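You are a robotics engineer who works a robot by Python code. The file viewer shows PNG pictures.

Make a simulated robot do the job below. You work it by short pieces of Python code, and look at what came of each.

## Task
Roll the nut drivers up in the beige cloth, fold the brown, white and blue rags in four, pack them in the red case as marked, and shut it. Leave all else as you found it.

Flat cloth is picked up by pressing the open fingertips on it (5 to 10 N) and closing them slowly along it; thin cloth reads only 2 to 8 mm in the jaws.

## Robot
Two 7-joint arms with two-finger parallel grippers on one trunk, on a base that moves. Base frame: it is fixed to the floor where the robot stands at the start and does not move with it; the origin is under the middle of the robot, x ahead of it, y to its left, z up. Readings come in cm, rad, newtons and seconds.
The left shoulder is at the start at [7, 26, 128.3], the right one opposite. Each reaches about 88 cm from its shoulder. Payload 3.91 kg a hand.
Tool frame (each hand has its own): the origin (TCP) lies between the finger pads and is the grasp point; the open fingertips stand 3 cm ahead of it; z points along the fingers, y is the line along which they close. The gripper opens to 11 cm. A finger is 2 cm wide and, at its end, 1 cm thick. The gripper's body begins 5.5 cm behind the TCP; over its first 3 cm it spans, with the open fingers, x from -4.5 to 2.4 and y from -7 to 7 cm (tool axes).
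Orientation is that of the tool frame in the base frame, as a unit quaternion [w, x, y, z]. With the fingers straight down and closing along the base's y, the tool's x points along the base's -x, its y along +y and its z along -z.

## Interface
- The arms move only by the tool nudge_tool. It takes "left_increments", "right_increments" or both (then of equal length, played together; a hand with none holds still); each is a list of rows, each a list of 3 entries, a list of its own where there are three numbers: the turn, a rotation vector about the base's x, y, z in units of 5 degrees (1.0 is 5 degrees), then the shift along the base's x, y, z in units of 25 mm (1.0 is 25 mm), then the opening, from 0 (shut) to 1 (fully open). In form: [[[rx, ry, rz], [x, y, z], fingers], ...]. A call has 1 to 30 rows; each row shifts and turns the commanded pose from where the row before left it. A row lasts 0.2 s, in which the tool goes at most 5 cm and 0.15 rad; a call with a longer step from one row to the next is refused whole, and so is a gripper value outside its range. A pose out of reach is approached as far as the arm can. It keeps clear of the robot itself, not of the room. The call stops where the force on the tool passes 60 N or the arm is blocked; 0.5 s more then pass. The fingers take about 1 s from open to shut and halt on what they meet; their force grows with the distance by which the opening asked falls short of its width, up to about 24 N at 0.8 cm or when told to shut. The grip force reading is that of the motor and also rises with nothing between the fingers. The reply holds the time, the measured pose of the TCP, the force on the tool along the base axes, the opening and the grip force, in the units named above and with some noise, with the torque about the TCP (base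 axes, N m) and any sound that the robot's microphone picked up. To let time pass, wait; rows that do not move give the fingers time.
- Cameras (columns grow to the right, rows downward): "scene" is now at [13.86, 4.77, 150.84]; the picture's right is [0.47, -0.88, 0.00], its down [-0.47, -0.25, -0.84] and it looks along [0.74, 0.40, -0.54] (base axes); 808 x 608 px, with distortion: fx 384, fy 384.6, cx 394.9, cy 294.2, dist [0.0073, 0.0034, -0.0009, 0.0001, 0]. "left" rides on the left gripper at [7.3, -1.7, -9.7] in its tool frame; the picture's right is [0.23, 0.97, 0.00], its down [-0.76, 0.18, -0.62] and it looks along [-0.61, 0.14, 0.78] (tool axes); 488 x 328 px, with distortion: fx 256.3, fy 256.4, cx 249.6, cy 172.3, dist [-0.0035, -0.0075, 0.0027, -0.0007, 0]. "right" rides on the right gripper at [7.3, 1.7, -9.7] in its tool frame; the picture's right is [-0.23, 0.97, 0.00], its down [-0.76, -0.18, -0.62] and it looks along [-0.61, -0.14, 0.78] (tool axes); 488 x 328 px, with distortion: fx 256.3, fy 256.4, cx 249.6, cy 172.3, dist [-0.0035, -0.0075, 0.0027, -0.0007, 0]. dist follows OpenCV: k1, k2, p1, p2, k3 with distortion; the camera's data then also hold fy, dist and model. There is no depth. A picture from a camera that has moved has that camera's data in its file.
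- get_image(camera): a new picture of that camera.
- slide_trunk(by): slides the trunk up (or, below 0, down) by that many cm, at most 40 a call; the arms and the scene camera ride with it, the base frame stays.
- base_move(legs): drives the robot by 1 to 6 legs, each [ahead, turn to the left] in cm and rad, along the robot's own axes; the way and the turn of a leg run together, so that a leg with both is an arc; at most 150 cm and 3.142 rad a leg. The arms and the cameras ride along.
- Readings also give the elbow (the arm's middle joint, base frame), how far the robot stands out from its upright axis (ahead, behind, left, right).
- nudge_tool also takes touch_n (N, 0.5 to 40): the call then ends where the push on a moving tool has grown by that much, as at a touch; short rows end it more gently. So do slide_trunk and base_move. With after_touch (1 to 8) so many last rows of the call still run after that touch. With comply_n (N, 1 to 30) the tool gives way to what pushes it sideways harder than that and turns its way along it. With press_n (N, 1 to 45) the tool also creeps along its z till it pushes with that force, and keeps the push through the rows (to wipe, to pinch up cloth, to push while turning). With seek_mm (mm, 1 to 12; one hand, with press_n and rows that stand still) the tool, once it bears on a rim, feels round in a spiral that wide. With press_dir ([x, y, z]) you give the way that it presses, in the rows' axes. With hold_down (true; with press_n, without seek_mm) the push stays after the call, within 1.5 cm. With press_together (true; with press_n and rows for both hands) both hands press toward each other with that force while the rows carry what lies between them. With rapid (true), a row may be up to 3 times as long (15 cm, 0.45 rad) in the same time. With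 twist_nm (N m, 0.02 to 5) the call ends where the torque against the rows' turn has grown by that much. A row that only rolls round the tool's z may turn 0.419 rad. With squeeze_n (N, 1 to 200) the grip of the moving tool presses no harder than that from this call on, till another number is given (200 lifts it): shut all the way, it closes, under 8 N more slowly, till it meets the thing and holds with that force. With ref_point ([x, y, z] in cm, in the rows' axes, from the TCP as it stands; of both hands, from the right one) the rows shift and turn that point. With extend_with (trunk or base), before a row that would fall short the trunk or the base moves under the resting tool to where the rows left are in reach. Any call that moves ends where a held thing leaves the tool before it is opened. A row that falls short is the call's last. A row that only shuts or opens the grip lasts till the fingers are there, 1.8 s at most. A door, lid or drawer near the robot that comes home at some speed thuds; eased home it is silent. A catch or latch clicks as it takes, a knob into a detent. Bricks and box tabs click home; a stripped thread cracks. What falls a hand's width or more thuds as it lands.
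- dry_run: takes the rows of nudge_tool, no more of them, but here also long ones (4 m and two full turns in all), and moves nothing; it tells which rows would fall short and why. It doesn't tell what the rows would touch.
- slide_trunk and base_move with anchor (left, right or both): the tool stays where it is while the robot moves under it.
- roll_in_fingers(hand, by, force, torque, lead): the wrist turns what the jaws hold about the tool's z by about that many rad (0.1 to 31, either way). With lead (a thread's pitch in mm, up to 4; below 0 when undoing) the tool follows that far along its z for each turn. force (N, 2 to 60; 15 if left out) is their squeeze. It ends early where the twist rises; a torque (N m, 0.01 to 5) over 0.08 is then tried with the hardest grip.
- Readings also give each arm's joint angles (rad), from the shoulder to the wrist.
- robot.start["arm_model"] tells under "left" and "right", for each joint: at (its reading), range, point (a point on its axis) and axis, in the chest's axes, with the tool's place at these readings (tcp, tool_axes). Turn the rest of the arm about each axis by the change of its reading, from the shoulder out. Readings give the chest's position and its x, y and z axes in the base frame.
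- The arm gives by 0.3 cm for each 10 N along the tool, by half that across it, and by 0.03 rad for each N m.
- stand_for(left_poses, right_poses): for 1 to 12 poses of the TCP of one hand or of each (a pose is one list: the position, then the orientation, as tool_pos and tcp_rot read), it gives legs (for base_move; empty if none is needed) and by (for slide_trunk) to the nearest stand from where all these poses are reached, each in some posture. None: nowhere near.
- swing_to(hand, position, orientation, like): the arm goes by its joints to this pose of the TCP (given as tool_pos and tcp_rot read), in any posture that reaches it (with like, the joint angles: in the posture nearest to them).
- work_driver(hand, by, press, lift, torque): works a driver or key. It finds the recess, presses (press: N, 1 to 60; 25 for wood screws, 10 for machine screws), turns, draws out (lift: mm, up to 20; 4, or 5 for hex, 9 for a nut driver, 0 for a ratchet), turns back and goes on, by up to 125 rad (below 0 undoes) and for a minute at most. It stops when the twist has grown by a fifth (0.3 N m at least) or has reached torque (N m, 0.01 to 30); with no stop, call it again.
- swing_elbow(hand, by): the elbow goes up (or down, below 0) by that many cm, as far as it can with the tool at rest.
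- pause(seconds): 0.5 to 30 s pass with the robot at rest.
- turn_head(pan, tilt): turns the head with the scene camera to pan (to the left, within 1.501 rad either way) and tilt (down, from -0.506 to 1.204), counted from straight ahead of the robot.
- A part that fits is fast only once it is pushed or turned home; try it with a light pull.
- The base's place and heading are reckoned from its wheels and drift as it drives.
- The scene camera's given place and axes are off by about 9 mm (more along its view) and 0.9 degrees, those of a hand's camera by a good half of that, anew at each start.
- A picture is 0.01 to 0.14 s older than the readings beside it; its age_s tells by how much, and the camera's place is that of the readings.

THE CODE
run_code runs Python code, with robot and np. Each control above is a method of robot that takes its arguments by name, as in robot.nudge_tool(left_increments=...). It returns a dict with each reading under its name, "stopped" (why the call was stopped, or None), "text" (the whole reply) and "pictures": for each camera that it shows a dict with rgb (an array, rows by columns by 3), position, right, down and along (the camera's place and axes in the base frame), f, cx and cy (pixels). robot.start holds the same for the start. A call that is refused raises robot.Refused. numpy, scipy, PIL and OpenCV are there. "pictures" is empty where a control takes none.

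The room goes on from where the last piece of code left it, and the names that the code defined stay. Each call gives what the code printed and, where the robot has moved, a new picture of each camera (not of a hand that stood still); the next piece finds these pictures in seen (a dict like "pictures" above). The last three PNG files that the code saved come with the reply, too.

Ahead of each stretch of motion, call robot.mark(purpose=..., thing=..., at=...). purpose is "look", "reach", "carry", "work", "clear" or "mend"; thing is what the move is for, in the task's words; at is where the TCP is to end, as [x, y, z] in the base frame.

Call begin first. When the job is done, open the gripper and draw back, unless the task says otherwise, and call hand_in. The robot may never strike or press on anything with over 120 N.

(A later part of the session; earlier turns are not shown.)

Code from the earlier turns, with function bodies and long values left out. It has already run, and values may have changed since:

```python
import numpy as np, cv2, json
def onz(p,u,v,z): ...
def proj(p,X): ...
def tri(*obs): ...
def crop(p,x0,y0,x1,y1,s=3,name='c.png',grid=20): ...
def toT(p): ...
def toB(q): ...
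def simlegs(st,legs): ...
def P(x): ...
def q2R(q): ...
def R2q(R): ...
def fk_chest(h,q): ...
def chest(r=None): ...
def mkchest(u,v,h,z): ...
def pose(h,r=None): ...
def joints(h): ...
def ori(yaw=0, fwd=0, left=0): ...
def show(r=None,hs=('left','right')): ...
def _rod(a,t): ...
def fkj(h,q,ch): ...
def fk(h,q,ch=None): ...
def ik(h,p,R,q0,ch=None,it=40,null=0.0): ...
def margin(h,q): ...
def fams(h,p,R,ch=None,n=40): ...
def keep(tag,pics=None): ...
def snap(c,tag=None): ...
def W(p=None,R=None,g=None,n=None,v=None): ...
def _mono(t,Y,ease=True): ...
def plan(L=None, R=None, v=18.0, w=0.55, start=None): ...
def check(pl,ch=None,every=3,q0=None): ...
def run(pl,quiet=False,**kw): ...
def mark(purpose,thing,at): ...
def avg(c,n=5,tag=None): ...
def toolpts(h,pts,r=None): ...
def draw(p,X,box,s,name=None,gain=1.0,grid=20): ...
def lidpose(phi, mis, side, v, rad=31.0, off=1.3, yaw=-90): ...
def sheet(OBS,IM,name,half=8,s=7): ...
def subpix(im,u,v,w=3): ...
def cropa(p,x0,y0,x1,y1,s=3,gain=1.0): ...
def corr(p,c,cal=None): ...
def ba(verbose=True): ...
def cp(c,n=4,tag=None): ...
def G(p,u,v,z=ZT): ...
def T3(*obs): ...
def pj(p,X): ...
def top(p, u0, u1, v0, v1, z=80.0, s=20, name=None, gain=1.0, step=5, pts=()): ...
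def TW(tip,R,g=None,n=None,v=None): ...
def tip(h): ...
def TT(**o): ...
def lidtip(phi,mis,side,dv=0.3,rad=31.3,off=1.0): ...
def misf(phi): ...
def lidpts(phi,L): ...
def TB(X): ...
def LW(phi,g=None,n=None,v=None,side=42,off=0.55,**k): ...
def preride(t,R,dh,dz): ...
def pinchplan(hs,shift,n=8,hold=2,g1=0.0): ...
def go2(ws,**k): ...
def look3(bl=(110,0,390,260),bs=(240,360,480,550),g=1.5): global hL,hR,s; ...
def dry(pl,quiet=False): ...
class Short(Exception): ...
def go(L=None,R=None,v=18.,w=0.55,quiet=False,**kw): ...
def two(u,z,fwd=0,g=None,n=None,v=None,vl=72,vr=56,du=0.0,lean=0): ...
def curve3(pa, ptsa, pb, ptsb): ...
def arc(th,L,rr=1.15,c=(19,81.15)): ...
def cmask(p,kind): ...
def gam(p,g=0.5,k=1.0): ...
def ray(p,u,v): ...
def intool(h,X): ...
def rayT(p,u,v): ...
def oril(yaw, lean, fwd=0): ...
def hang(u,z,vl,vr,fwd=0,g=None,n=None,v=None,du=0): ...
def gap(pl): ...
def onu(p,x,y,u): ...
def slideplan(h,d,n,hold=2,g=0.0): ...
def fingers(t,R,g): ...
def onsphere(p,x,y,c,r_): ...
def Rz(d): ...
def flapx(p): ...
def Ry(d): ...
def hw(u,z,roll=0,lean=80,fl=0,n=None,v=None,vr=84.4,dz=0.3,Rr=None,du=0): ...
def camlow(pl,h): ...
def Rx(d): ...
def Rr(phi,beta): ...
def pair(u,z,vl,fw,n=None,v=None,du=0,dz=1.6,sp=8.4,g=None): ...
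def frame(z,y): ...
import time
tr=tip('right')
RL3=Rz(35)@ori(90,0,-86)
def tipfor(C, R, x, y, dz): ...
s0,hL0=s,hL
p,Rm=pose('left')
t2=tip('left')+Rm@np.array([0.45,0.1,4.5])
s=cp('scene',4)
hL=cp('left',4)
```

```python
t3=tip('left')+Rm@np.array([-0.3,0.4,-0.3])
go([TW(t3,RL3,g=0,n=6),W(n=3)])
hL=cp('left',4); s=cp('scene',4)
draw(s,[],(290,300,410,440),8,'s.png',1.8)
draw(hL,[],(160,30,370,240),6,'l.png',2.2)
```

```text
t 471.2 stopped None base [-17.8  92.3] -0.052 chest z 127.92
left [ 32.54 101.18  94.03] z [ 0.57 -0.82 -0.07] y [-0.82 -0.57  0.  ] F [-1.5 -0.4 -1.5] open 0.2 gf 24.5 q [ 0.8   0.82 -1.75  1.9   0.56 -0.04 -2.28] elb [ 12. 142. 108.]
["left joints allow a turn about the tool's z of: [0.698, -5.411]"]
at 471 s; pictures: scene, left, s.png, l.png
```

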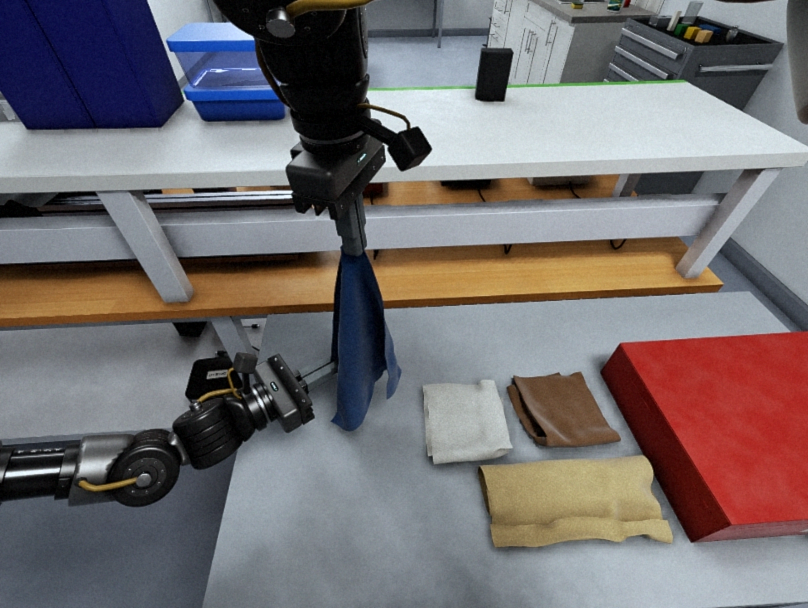

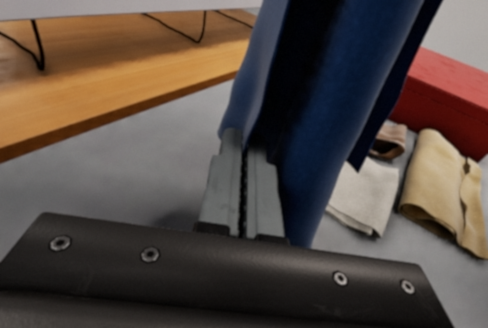

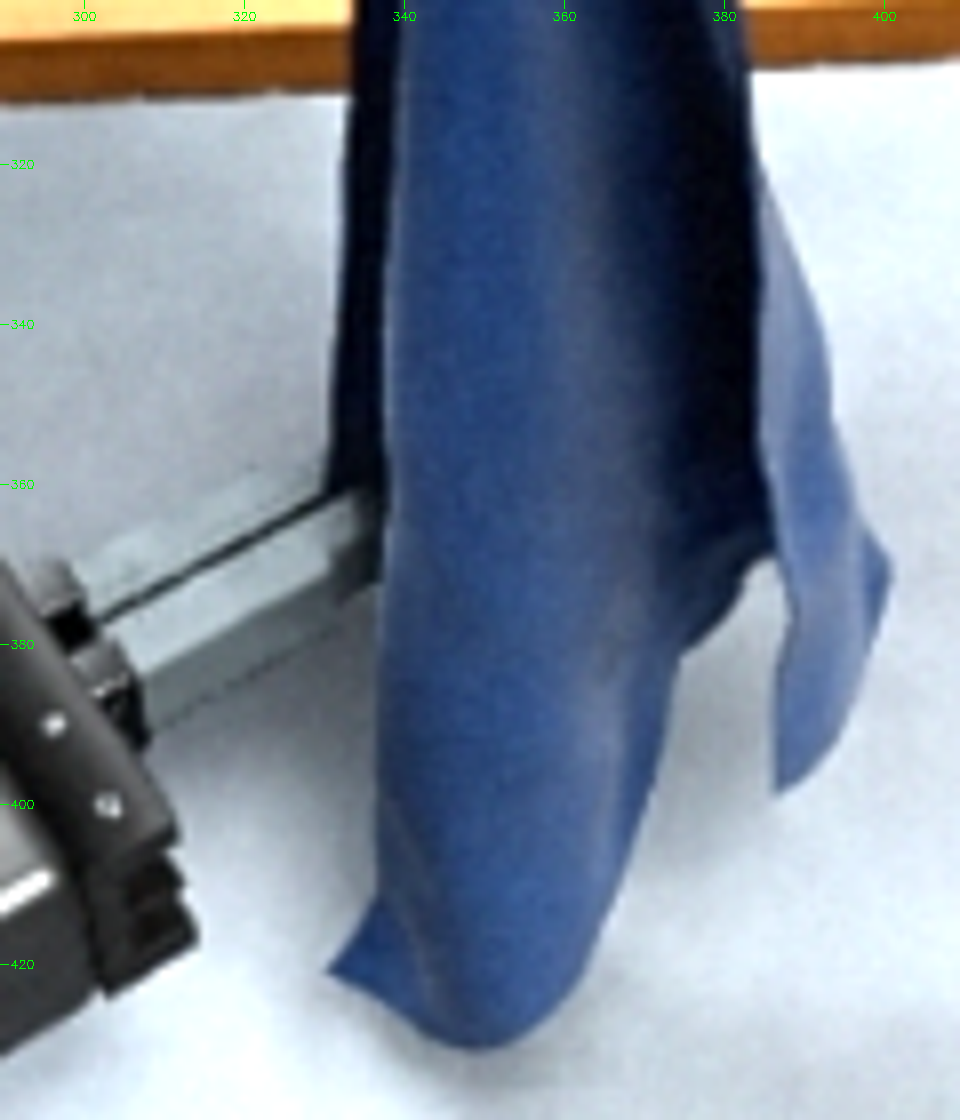

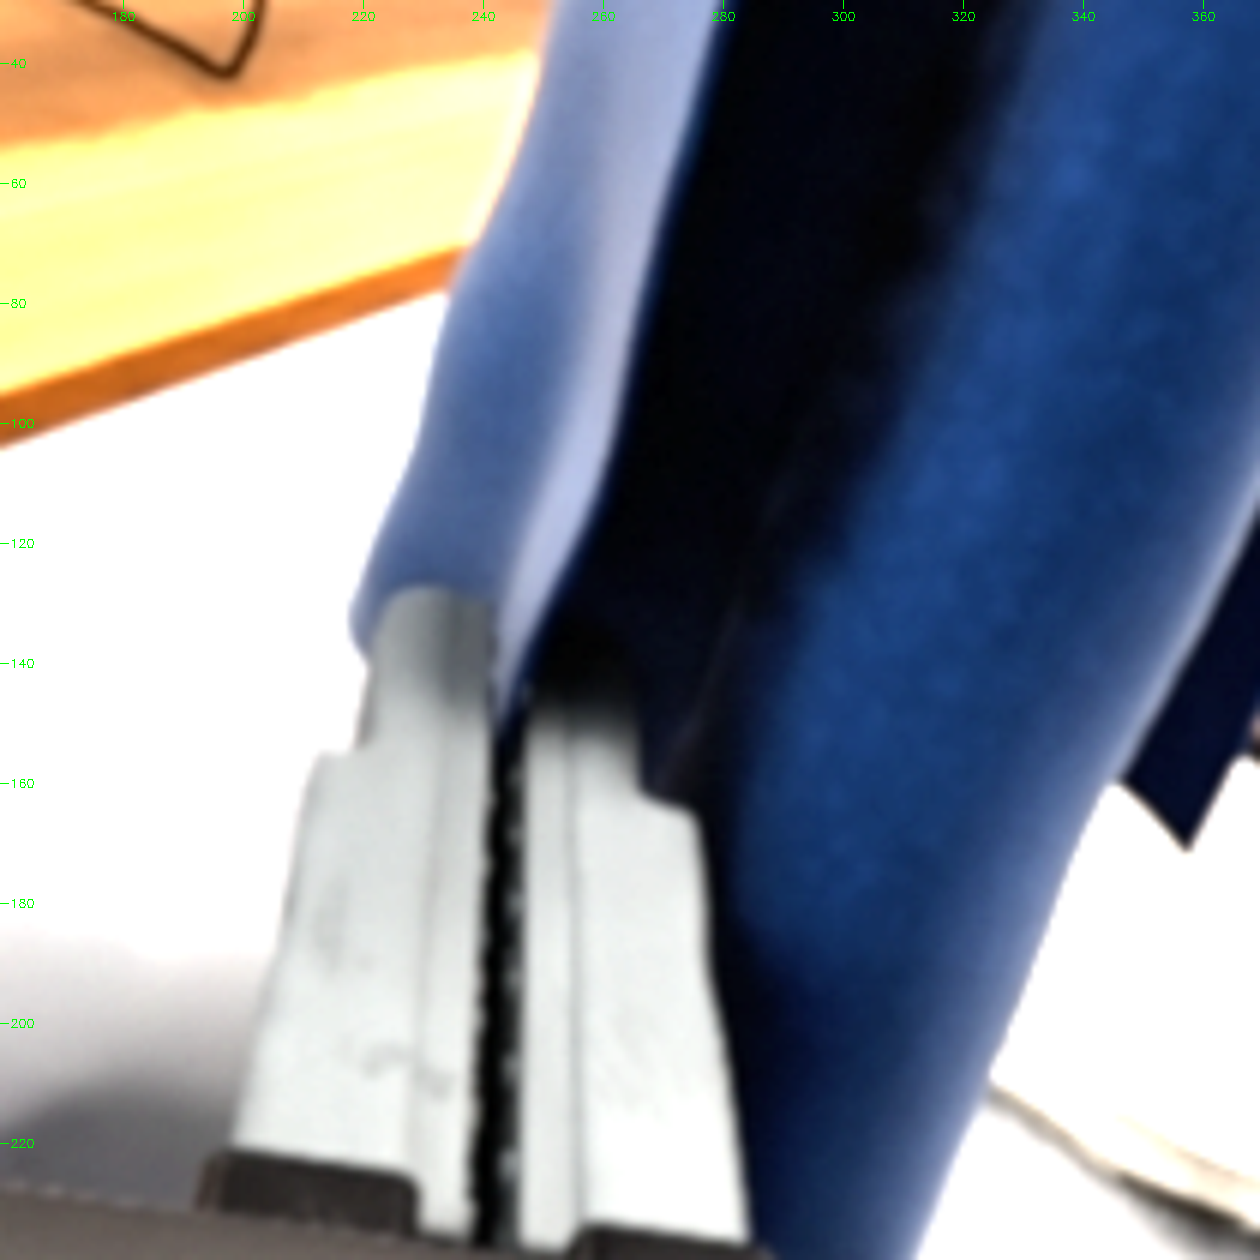

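```python
ws=[]
for a,uu,vr,zr,rad,yl,yr,lr,du in [(25,31.5,94.3,119.5,24.8,22,-17,4,1.5),(48,29.5,93.8,119.5,24.6,8,-7,12,0.5),(70,26,93.5,116,24.9,0,0,18,0),(89.5,22,93.5,110.5,25.7,0,0,20,0)]:
    A=np.radians(a)
    ws.append((TW([uu+du,vr+rad*np.sin(A),zr-rad*np.cos(A)],Rz(yl)@ori(90,0,-min(86,(90-a)*1.02+ (4 if a<80 else 3))),v=12),TW([uu,vr,zr],Rz(yr)@ori(-270,0,lr),v=12)))
pl=plan([w[0] for w in ws],[w[1] for w in ws]);check(pl);dry(pl);print(gap(pl));print(tip('left'),tip('right'))
```

```text
left rows 17 worst (np.float64(0.0), 17) min margin 0.11 q end [ 2.15  0.88 -1.86  2.41 -1.34  0.37 -1.56] elbow [ 10. 142. 108.] [ 15. 150. 142.]
right rows 17 worst (np.float64(0.0), 17) min margin 0.17 q end [ 1.98  0.19 -1.71  2.1  -0.98  0.2   1.96] elbow [ 17.  60. 143.] [ 23.  76. 151.]
DRY(x1): ['every row is in reach']
[25.7 25.5 25.3 25.1 24.8 24.7 24.5 24.4 24.4 24.6 24.8 24.8 24.8 24.9
 24.9 25.1 25.4 25.7]
[34.25378675 98.73027204 93.81625579] [ 32.00662481  94.60069069 119.03823864]
at 471 s; pictures: scene
```

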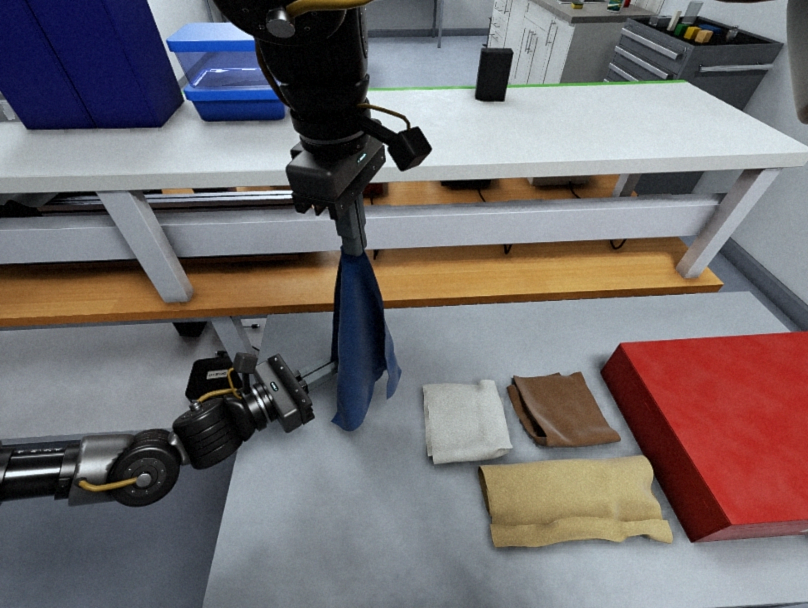

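```python
ws=[]
for a,uu,vr,zr,rad,yl,yr,lr,du in [(25,31.5,94.3,119.5,24.8,22,-17,4,1.5),(48,30,93.8,119.5,24.6,8,-7,12,0.5),(70,27,93.5,116,24.9,0,0,18,0),(89.5,24,93.5,110.5,25.7,0,0,20,0)]:
    A=np.radians(a)
    ws.append((TW([uu+du,vr+rad*np.sin(A),zr-rad*np.cos(A)],Rz(yl)@ori(90,0,-min(86,(90-a)*1.02+ (4 if a<80 else 3))),v=10),TW([uu,vr,zr],Rz(yr)@ori(-270,0,lr),v=10)))
mark('work','blue rag',ws[-1][0]['p'])
go2(ws,w=0.45)
time.sleep(3.6)
s=cp('scene',4); hL=cp('left',4); hR=cp('right',4)
draw(s,[],(110,260,430,520),5,'s.png',1.5)
```

```text
t 475.7 stopped None base [-17.8  92.3] -0.052 chest z 127.95
left [ 24.05 119.4  113.25] z [-0.   -0.07 -1.  ] y [-1.  0.  0.] F [ 0.4 -0.2 -0.8] open 0.2 gf 24.0 q [ 2.22  0.84 -2.01  2.32 -1.26  0.36 -1.64] elb [ 14. 143. 144.]
right [ 24.01  92.4  113.24] z [-0.    0.34 -0.94] y [-1. -0.  0.] F [1.2 1.1 0.7] open 0.2 gf 21.4 q [ 2.04  0.18 -1.82  2.03 -0.87  0.25  1.9 ] elb [ 22.  60. 144.]
["left joints allow a turn about the tool's z of: [1.222, -4.538]", "right joints allow a turn about the tool's z of: [1.047, -5.061]"]
at 477 s; pictures: scene, right, left, s.png
```

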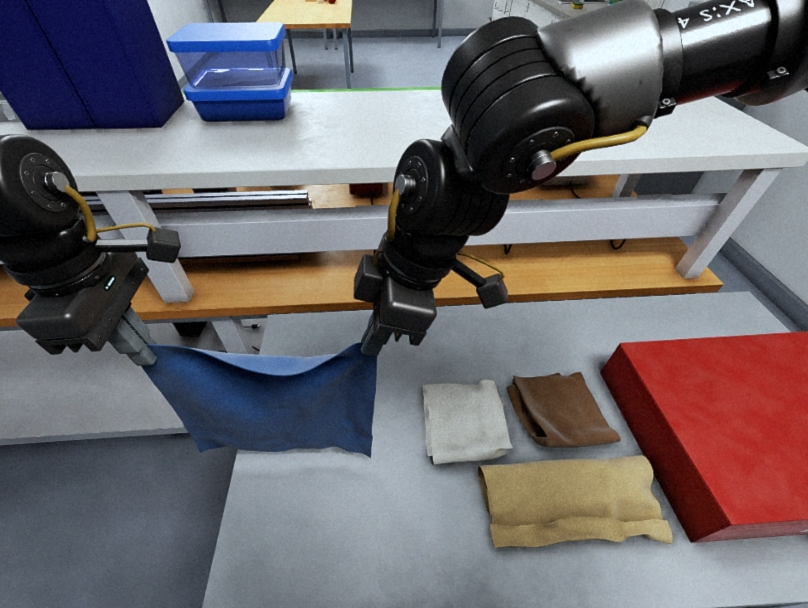

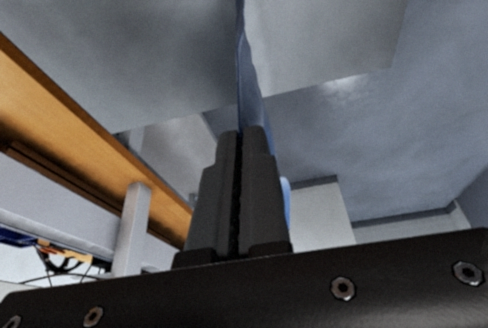

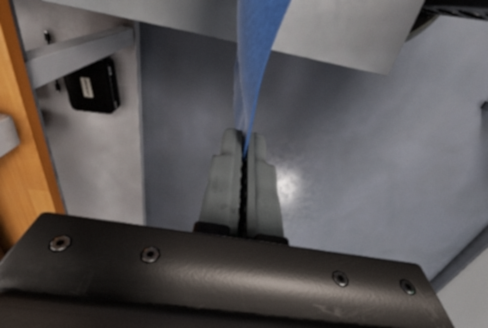

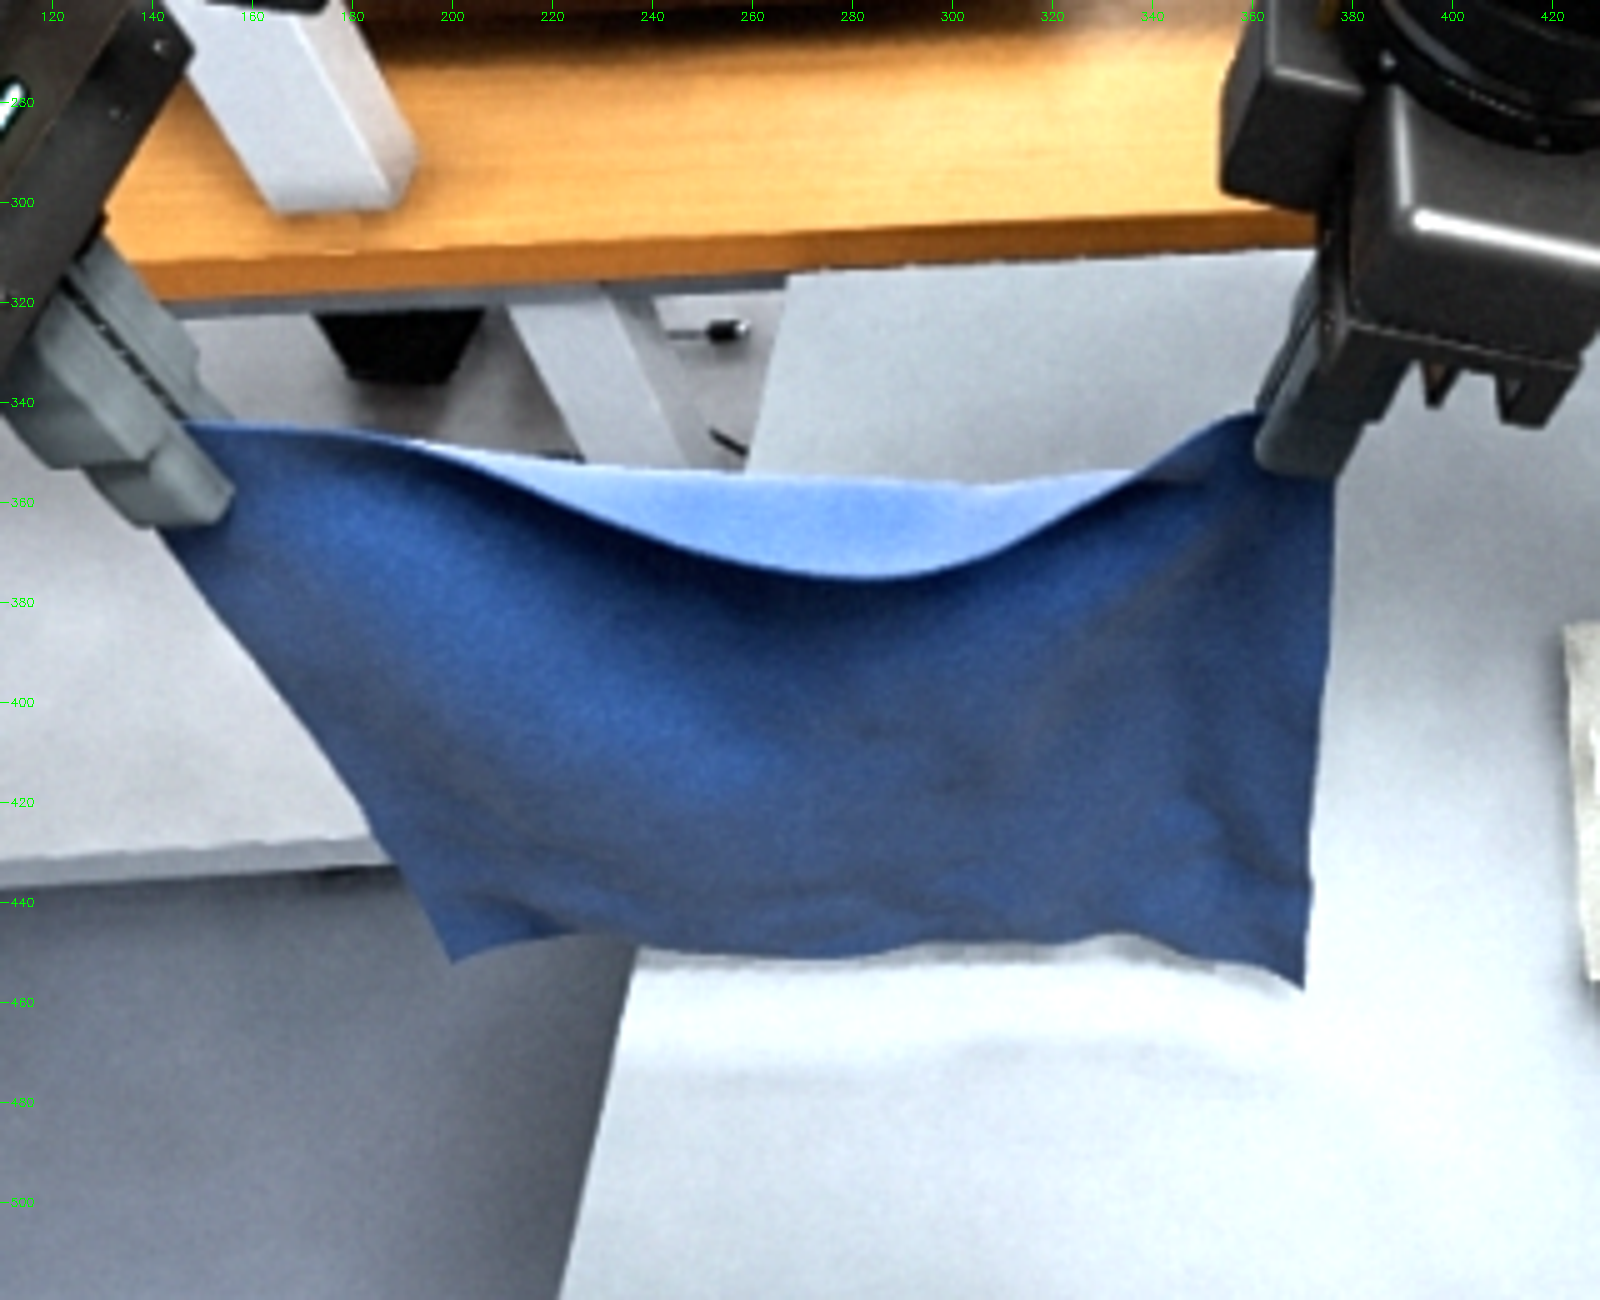

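```python
tl,tr=tip('left'),tip('right');print(tl,tr)
for px in [(200,452),(370,457.5),(230,446),(280,451),(335,446)]:
    print(px,[onu(s,*px,u) for u in (23,24,25)])
e=[(146,344),(180,346),(200,352),(220,361),(250,371),(280,375),(305,371),(325,362),(340,352),(352,345),(360,342)]
print([onu(s,*px,24) for px in e])
for px in [(141,365),(160,390),(180,420),(376,356),(374,400),(371,435)]: print(px,onu(s,*px,24))
```

```text
[ 24.04647925 119.20423989 110.25654559] [ 23.9950037   93.42098846 110.4208827 ]
(200, 452) [array([ 23.  , 121.63,  85.95]), array([ 24.  , 122.75,  83.63]), array([ 25.  , 123.88,  81.32])]
(370, 457.5) [array([23.  , 94.71, 80.33]), array([24.  , 94.82, 77.8 ]), array([25.  , 94.93, 75.28])]
(230, 446) [array([ 23.  , 116.42,  87.61]), array([ 24.  , 117.34,  85.36]), array([ 25.  , 118.27,  83.11])]
(280, 451) [array([ 23.  , 109.2 ,  84.81]), array([ 24.  , 109.86,  82.45]), array([ 25.  , 110.51,  80.09])]
(335, 446) [array([ 23.  , 100.16,  85.7 ]), array([ 24.  , 100.47,  83.37]), array([ 25.  , 100.79,  81.05])]
[array([ 24.  , 118.37, 112.75]), array([ 24.  , 114.87, 112.17]), array([ 24.  , 113.09, 110.94]), array([ 24.  , 111.44, 108.94]), array([ 24.  , 108.45, 106.66]), array([ 24.  , 105.08, 105.4 ]), array([ 24.  , 101.73, 106.16]), array([ 24.  ,  98.99, 107.87]), array([ 24.  ,  96.92, 109.88]), array([ 24.  ,  95.45, 111.16]), array([ 24.  ,  94.43, 111.71])]
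(141, 365) [ 24.   120.8  108.81]
(160, 390) [ 24.   120.92 103.15]
(180, 420) [ 24.   121.61  94.89]
(376, 356) [ 24.    92.63 108.74]
(374, 400) [24.   93.33 98.15]
(371, 435) [24.   94.24 86.91]
at 477 s; pictures: none, as the robot has not moved
```

```python
def hb(u,z,fw=0,n=None,v=None,du=0,dz=0.9,g=None,vl=118.8,vr=92.4,lr=20,ll=-4): return TW([u,vl,z],ori(90,fw,ll),g,n,v),TW([u+du,vr,z+dz],ori(-270,fw,lr),g,n,v)
ws=[hb(24.5,108,0,v=6),hb(27,106.5,0,v=8),hb(33,104.5,0,v=10),hb(42.5,94,0,v=12)]
pl=plan([w[0] for w in ws],[w[1] for w in ws]);check(pl);print(gap(pl))
mark('work','blue rag',ws[-1][0]['p'])
go2(ws)
time.sleep(2)
s=cp('scene',4); hL=cp('left',4); hR=cp('right',4)
top(s,15,55,80,128,80,22,'t.png',1.4)
```

```text
left rows 14 worst (np.float64(0.0), 14) min margin 0.19 q end [ 1.73  0.57 -2.06  1.45 -1.13  0.22 -2.2 ] elbow [ 15. 134. 132.] [ 25. 143. 144.]
right rows 14 worst (np.float64(0.0), 14) min margin 0.44 q end [ 1.61  0.03 -1.88  1.14 -0.98  0.32  1.15] elbow [ 22.  59. 128.] [ 26.  66. 144.]
[25.8 26.1 26.4 26.4 26.4 26.4 26.4 26.4 26.4 26.4 26.4 26.4 26.4 26.4
 26.4]
t 480.5 stopped None base [-17.8  92.3] -0.052 chest z 127.96
left [ 42.52 118.97  97.01] z [ 0.   -0.07 -1.  ] y [-1.  0. -0.] F [ 0.3 -0.1 -0.9] open 0.2 gf 24.4 q [ 1.77  0.55 -2.16  1.47 -1.05  0.25 -2.16] elb [ 25. 134. 133.]
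right [42.51 91.37 97.78] z [ 0.    0.34 -0.94] y [-1.  0. -0.] F [1.2 1.3 0.9] open 0.2 gf 21.2 q [ 1.7   0.01 -2.11  1.21 -0.75  0.42  1.31] elb [ 26.  66. 132.]
["left joints allow a turn about the tool's z of: [0.873, -5.236]", "right joints allow a turn about the tool's z of: [2.094, -4.538]"]
at 481 s; pictures: scene, right, left, t.png
```

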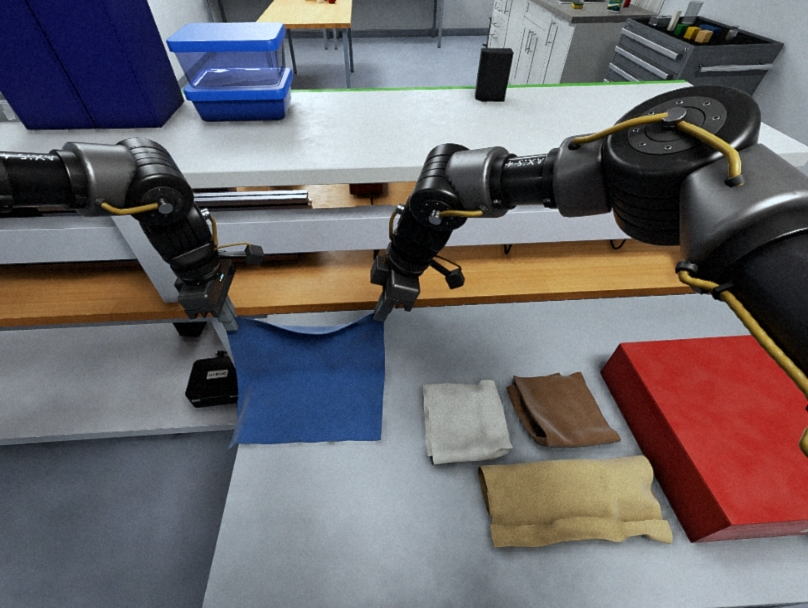

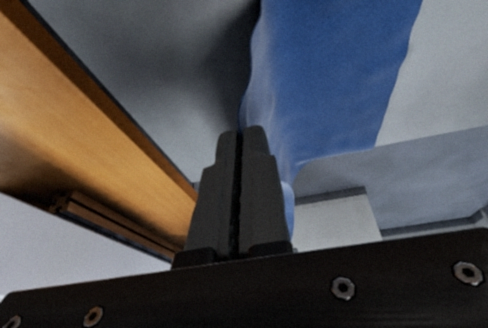

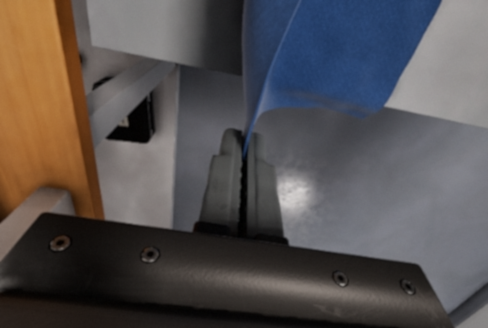

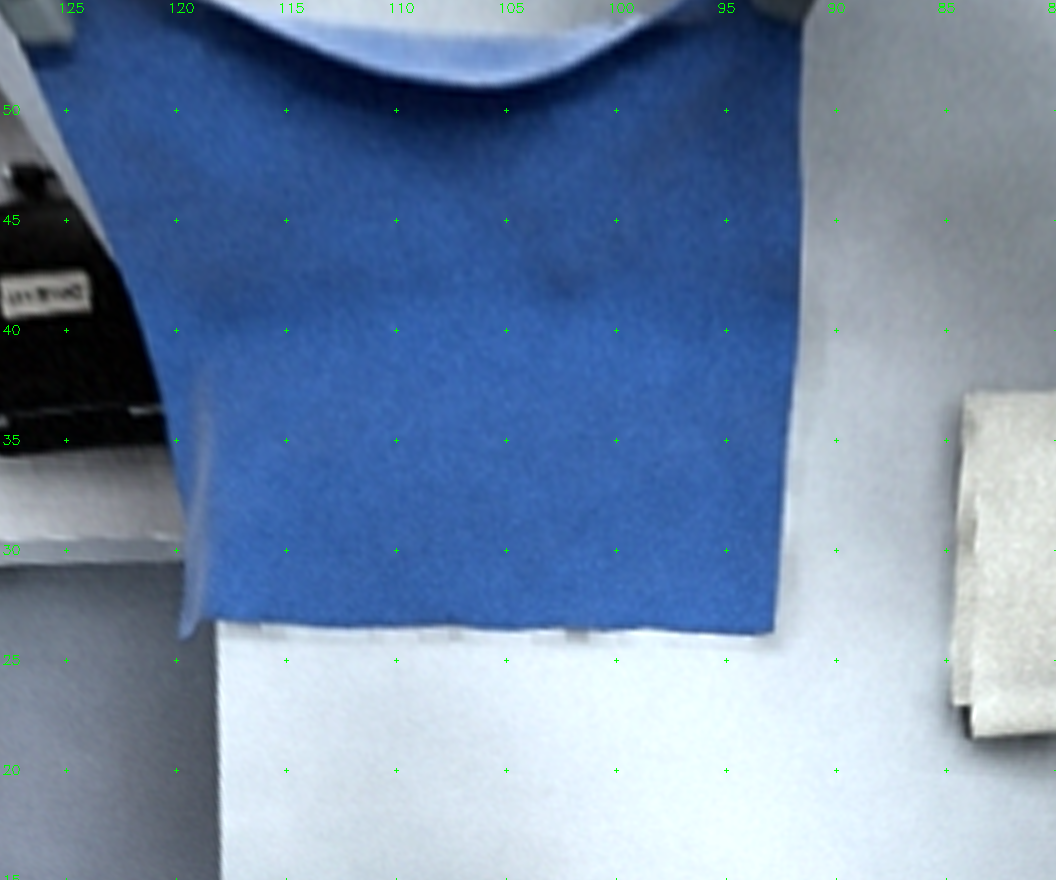

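```python
ws=[hb(37.2,92.6,3,v=11,du=-0.5,dz=0.7,vl=119.3,vr=92.8),hb(32.1,88,7,v=11,du=-1.0,dz=0.4,vl=119.9,vr=93.3),hb(29.9,83.8,10,v=8,du=-1.3,dz=0.2,vl=120.3,vr=93.6),hb(29.4,81.8,10,v=5,du=-1.4,dz=0.1,vl=120.4,vr=93.7)]
pl=plan([w[0] for w in ws],[w[1] for w in ws]);check(pl);print(gap(pl))
mark('work','blue rag',ws[-1][0]['p'])
go2(ws)
time.sleep(1)
s=cp('scene',4); hL=cp('left',4); hR=cp('right',4)
top(s,15,55,80,128,80.5,22,'t.png',1.4)
```

```text
left rows 14 worst (np.float64(0.0), 14) min margin 0.35 q end [ 1.29  0.87 -1.83  1.96 -1.04 -0.46 -2.1 ] elbow [ 18. 134. 120.] [ 25. 143. 132.]
right rows 14 worst (np.float64(0.0), 14) min margin 0.42 q end [ 1.21  0.18 -1.75  1.7  -0.96 -0.49  1.29] elbow [ 23.  60. 114.] [ 26.  66. 131.]
[26.4 26.4 26.5 26.5 26.5 26.6 26.6 26.6 26.7 26.7 26.7 26.7 26.7 26.7
 26.7]
t 484.2 stopped None base [-17.8  92.3] -0.052 chest z 127.87
left [ 28.87 120.66  84.71] z [ 0.17 -0.08 -0.98] y [-0.99 -0.01 -0.17] F [ 0.4 -0.1 -0.1] open 0.2 gf 24.2 q [ 1.49  0.81 -2.15  1.97 -0.83 -0.41 -2.05] elb [ 20. 142. 124.]
right [27.53 92.74 84.69] z [ 0.17  0.34 -0.92] y [-0.99  0.03 -0.17] F [1.3 1.  1.5] open 0.2 gf 21.3 q [ 1.47  0.07 -2.17  1.74 -0.62 -0.36  1.49] elb [ 26.  64. 122.]
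["left joints allow a turn about the tool's z of: [1.047, -5.061]", "right joints allow a turn about the tool's z of: [1.745, -4.712]"]
at 484 s; pictures: scene, right, left, t.png
```

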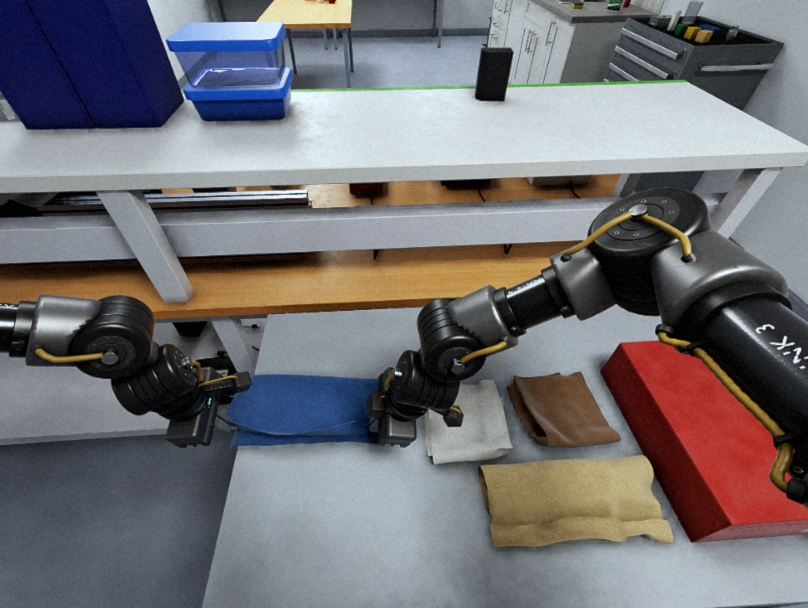

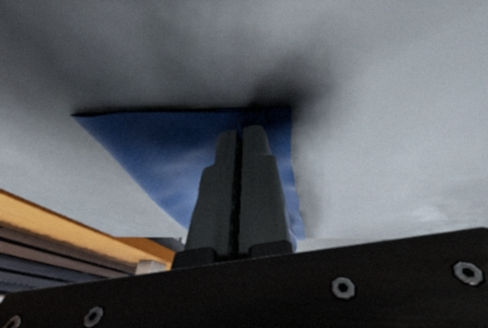

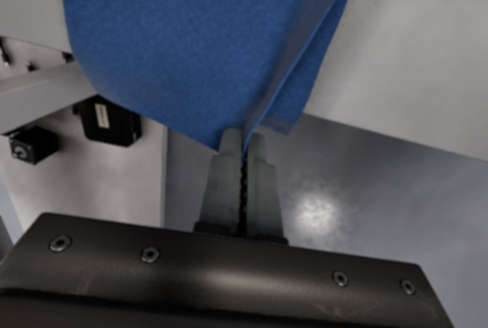

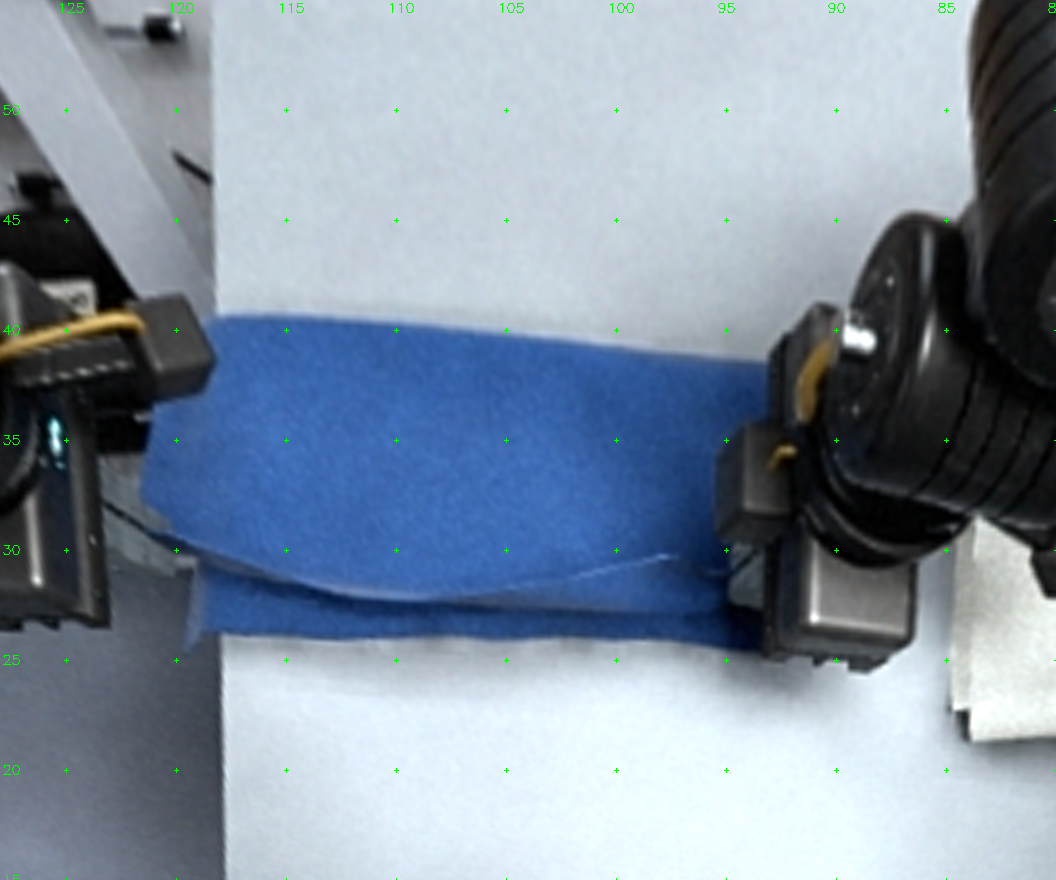

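```python
Lw=[TW([29.3,120.4,82.1],ori(90,10,-4),g=3.6,n=4),TW([28.8,121,87],ori(90,10,-6),g=3.8,v=12),TW([31,124.5,88],ori(135,5,-35),g=4.6),TW([33.3,125,83.5],ori(180,0,-60),g=5.2)]
Rw=[TW([27.9,93.7,82.2],ori(-270,10,20),g=3.6,n=4),TW([27.2,92.2,87.5],ori(-270,10,20),g=3.6,v=12),TW([27,78,96],ori(-270,10,24),g=3),TW([27,60,100],ori(-270,10,24),g=2.5)]
pl=plan(Lw,Rw);check(pl);dry(pl,True);camlow(pl,'left')
mark('clear','blue rag',Lw[1]['p'])
k=6
def part(pl,a,b): return {h:dict(rows=o['rows'][a:b]) for h,o in pl.items()}
print(len(pl['left']['rows']))
```

```text
left rows 25 worst (np.float64(0.0), 25) min margin 0.35 q end [ 0.95  0.96 -1.47  1.1  -0.85  0.92 -1.35] elbow [  8. 143. 114.] [ 19. 151. 123.]
right rows 25 worst (np.float64(0.0), 25) min margin 0.31 q end [ 1.59  1.14 -1.64  2.11 -1.08  0.09  0.93] elbow [  5.  32. 116.] [ 25.  63. 128.]
cam [ 41.6 136.8  88.4] end [ 41.6 136.8  88.4] wrist [ 33.3 153.6 100. ]
25
at 484 s; pictures: scene
```

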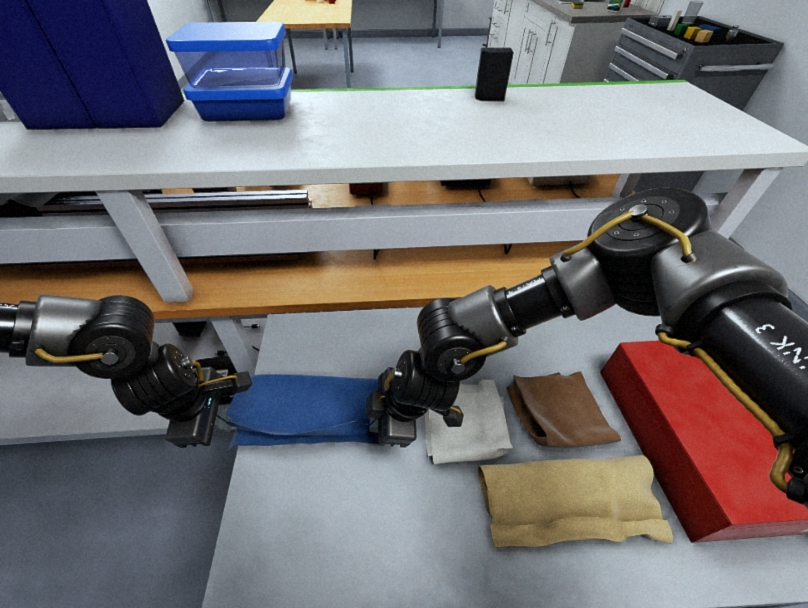

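```python
Lw[-1]=TW([33.3,125.5,81.5],ori(180,0,-62),g=5.5)
pl=plan(Lw,Rw)
mark('clear','blue rag',Lw[1]['p'])
run(part(pl,0,7),True)
mark('reach','blue rag',Lw[-1]['p'])
run(part(pl,7,99))
time.sleep(1)
s=cp('scene',4); hL=cp('left',4)
top(s,15,55,80,128,80.5,22,'t.png',1.4)
draw(hL,[],(60,0,420,260),4,'l.png',1.5)
```

```text
t 490.4 stopped None base [-17.8  92.3] -0.052 chest z 128.01
left [ 33.28 128.1   82.9 ] z [-0.01 -0.88 -0.47] y [-0.   -0.47  0.88] F [-0.3 -1.2 -0.6] open 5.48 gf 0.0 q [ 1.01  0.94 -1.77  1.05 -0.48  1.07 -1.15] elb [ 13. 145. 114.]
right [ 26.37  58.73 102.72] z [ 0.17  0.4  -0.9 ] y [-0.99  0.03 -0.17] F [1.4 1.2 1.3] open 2.66 gf 0.1 q [ 1.96  1.09 -2.18  2.12 -0.82  0.12  0.96] elb [  5.  33. 134.]
["left joints allow a turn about the tool's z of: [2.793, -4.887]", "right joints allow a turn about the tool's z of: [1.92, -4.014]"]
at 490 s; pictures: scene, right, left, t.png, l.png
```

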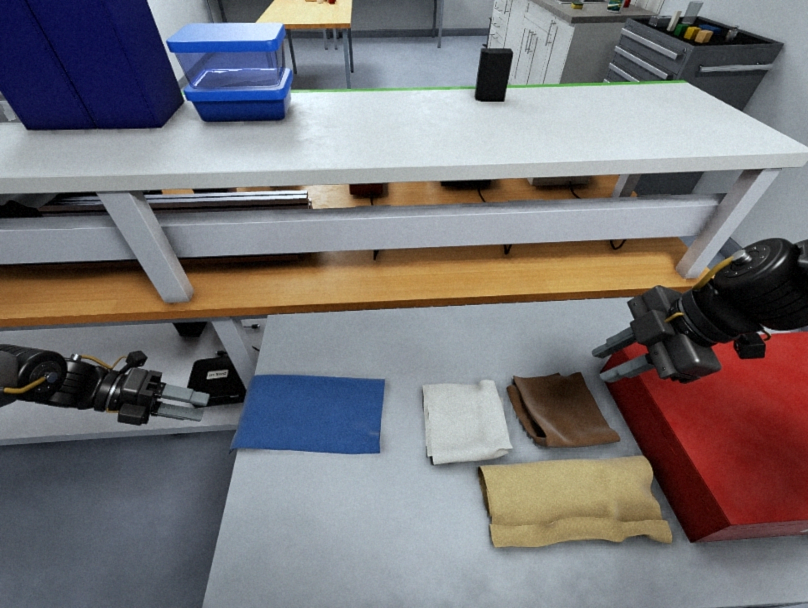

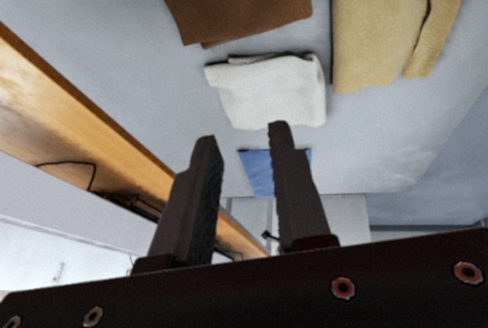

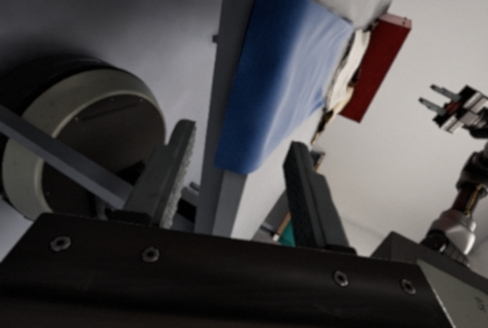

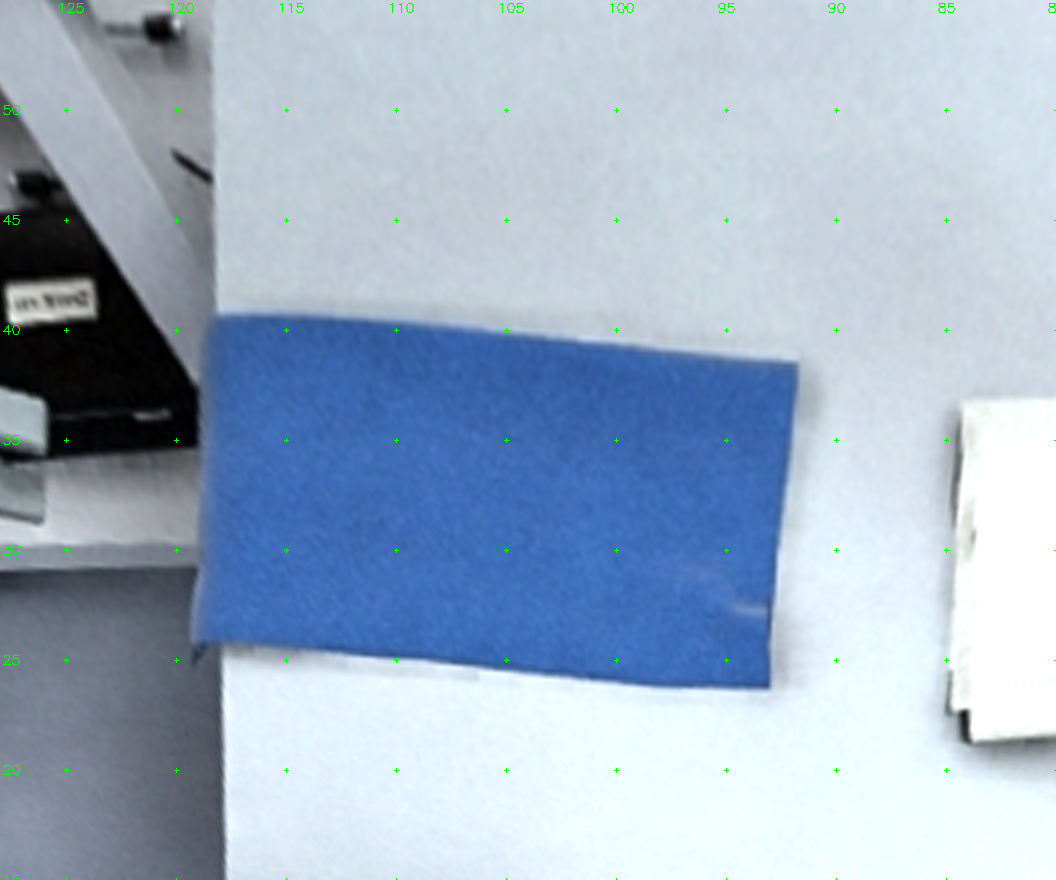

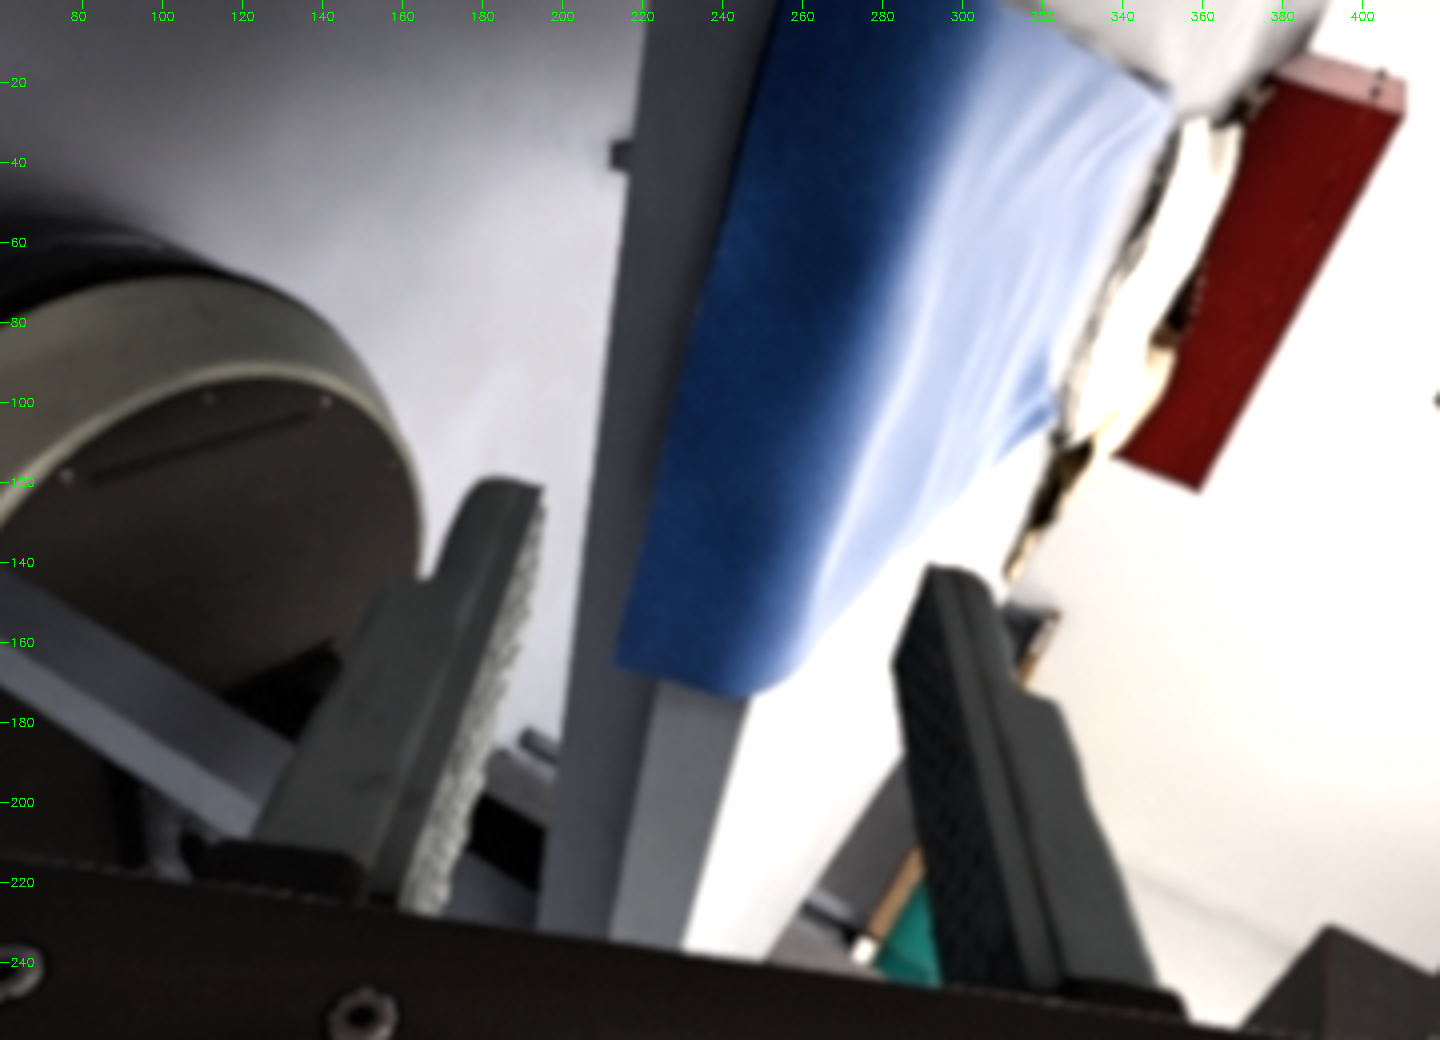

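```python
draw(s,[],(205,360,285,470),12,'s.png',1.6,10)
def onv(p,x,y,v):
    a,d=rayT(p,x,y);t=(v-a[1])/d[1];return (a+d*t).round(2)
print('table top edge',G(hL,247,176,80),G(hL,230,235,80))
for px in [(224,172),(212,232)]: print('top slab lower edge',onv(hL,*px,118.0))
for px in [(221,2),(207,130),(194,230)]: print('apron lower edge',onv(hL,*px,118.0),onv(hL,*px,116.0))
for px in [(213,166),(222,125),(232,85),(243,40),(254,2)]: print(px,[onv(hL,*px,v) for v in (119,120,121)])
```

```text
table top edge [ 25.46 118.61  80.  ] [ 16.   118.67  80.  ]
top slab lower edge [ 23.95 118.    77.16]
top slab lower edge [ 13.65 118.    77.25]
apron lower edge [ 38.96 118.    73.99] [ 38.72 116.    72.72]
apron lower edge [ 27.87 118.    74.35] [ 26.5  116.    73.12]
apron lower edge [ 11.88 118.    74.5 ] [  8.87 116.    73.29]
(213, 166) [array([ 24.85, 119.  ,  76.26]), array([ 25.73, 120.  ,  76.81]), array([ 26.62, 121.  ,  77.36])]
(222, 125) [array([ 29.78, 119.  ,  76.46]), array([ 30.4 , 120.  ,  76.99]), array([ 31.02, 121.  ,  77.53])]
(232, 85) [array([ 33.67, 119.  ,  76.72]), array([ 34.08, 120.  ,  77.24]), array([ 34.5 , 121.  ,  77.76])]
(243, 40) [array([ 37.19, 119.  ,  76.93]), array([ 37.41, 120.  ,  77.44]), array([ 37.63, 121.  ,  77.95])]
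(254, 2) [array([ 39.69, 119.  ,  77.21]), array([ 39.78, 120.  ,  77.7 ]), array([ 39.87, 121.  ,  78.19])]
at 490 s; pictures: s.png
```

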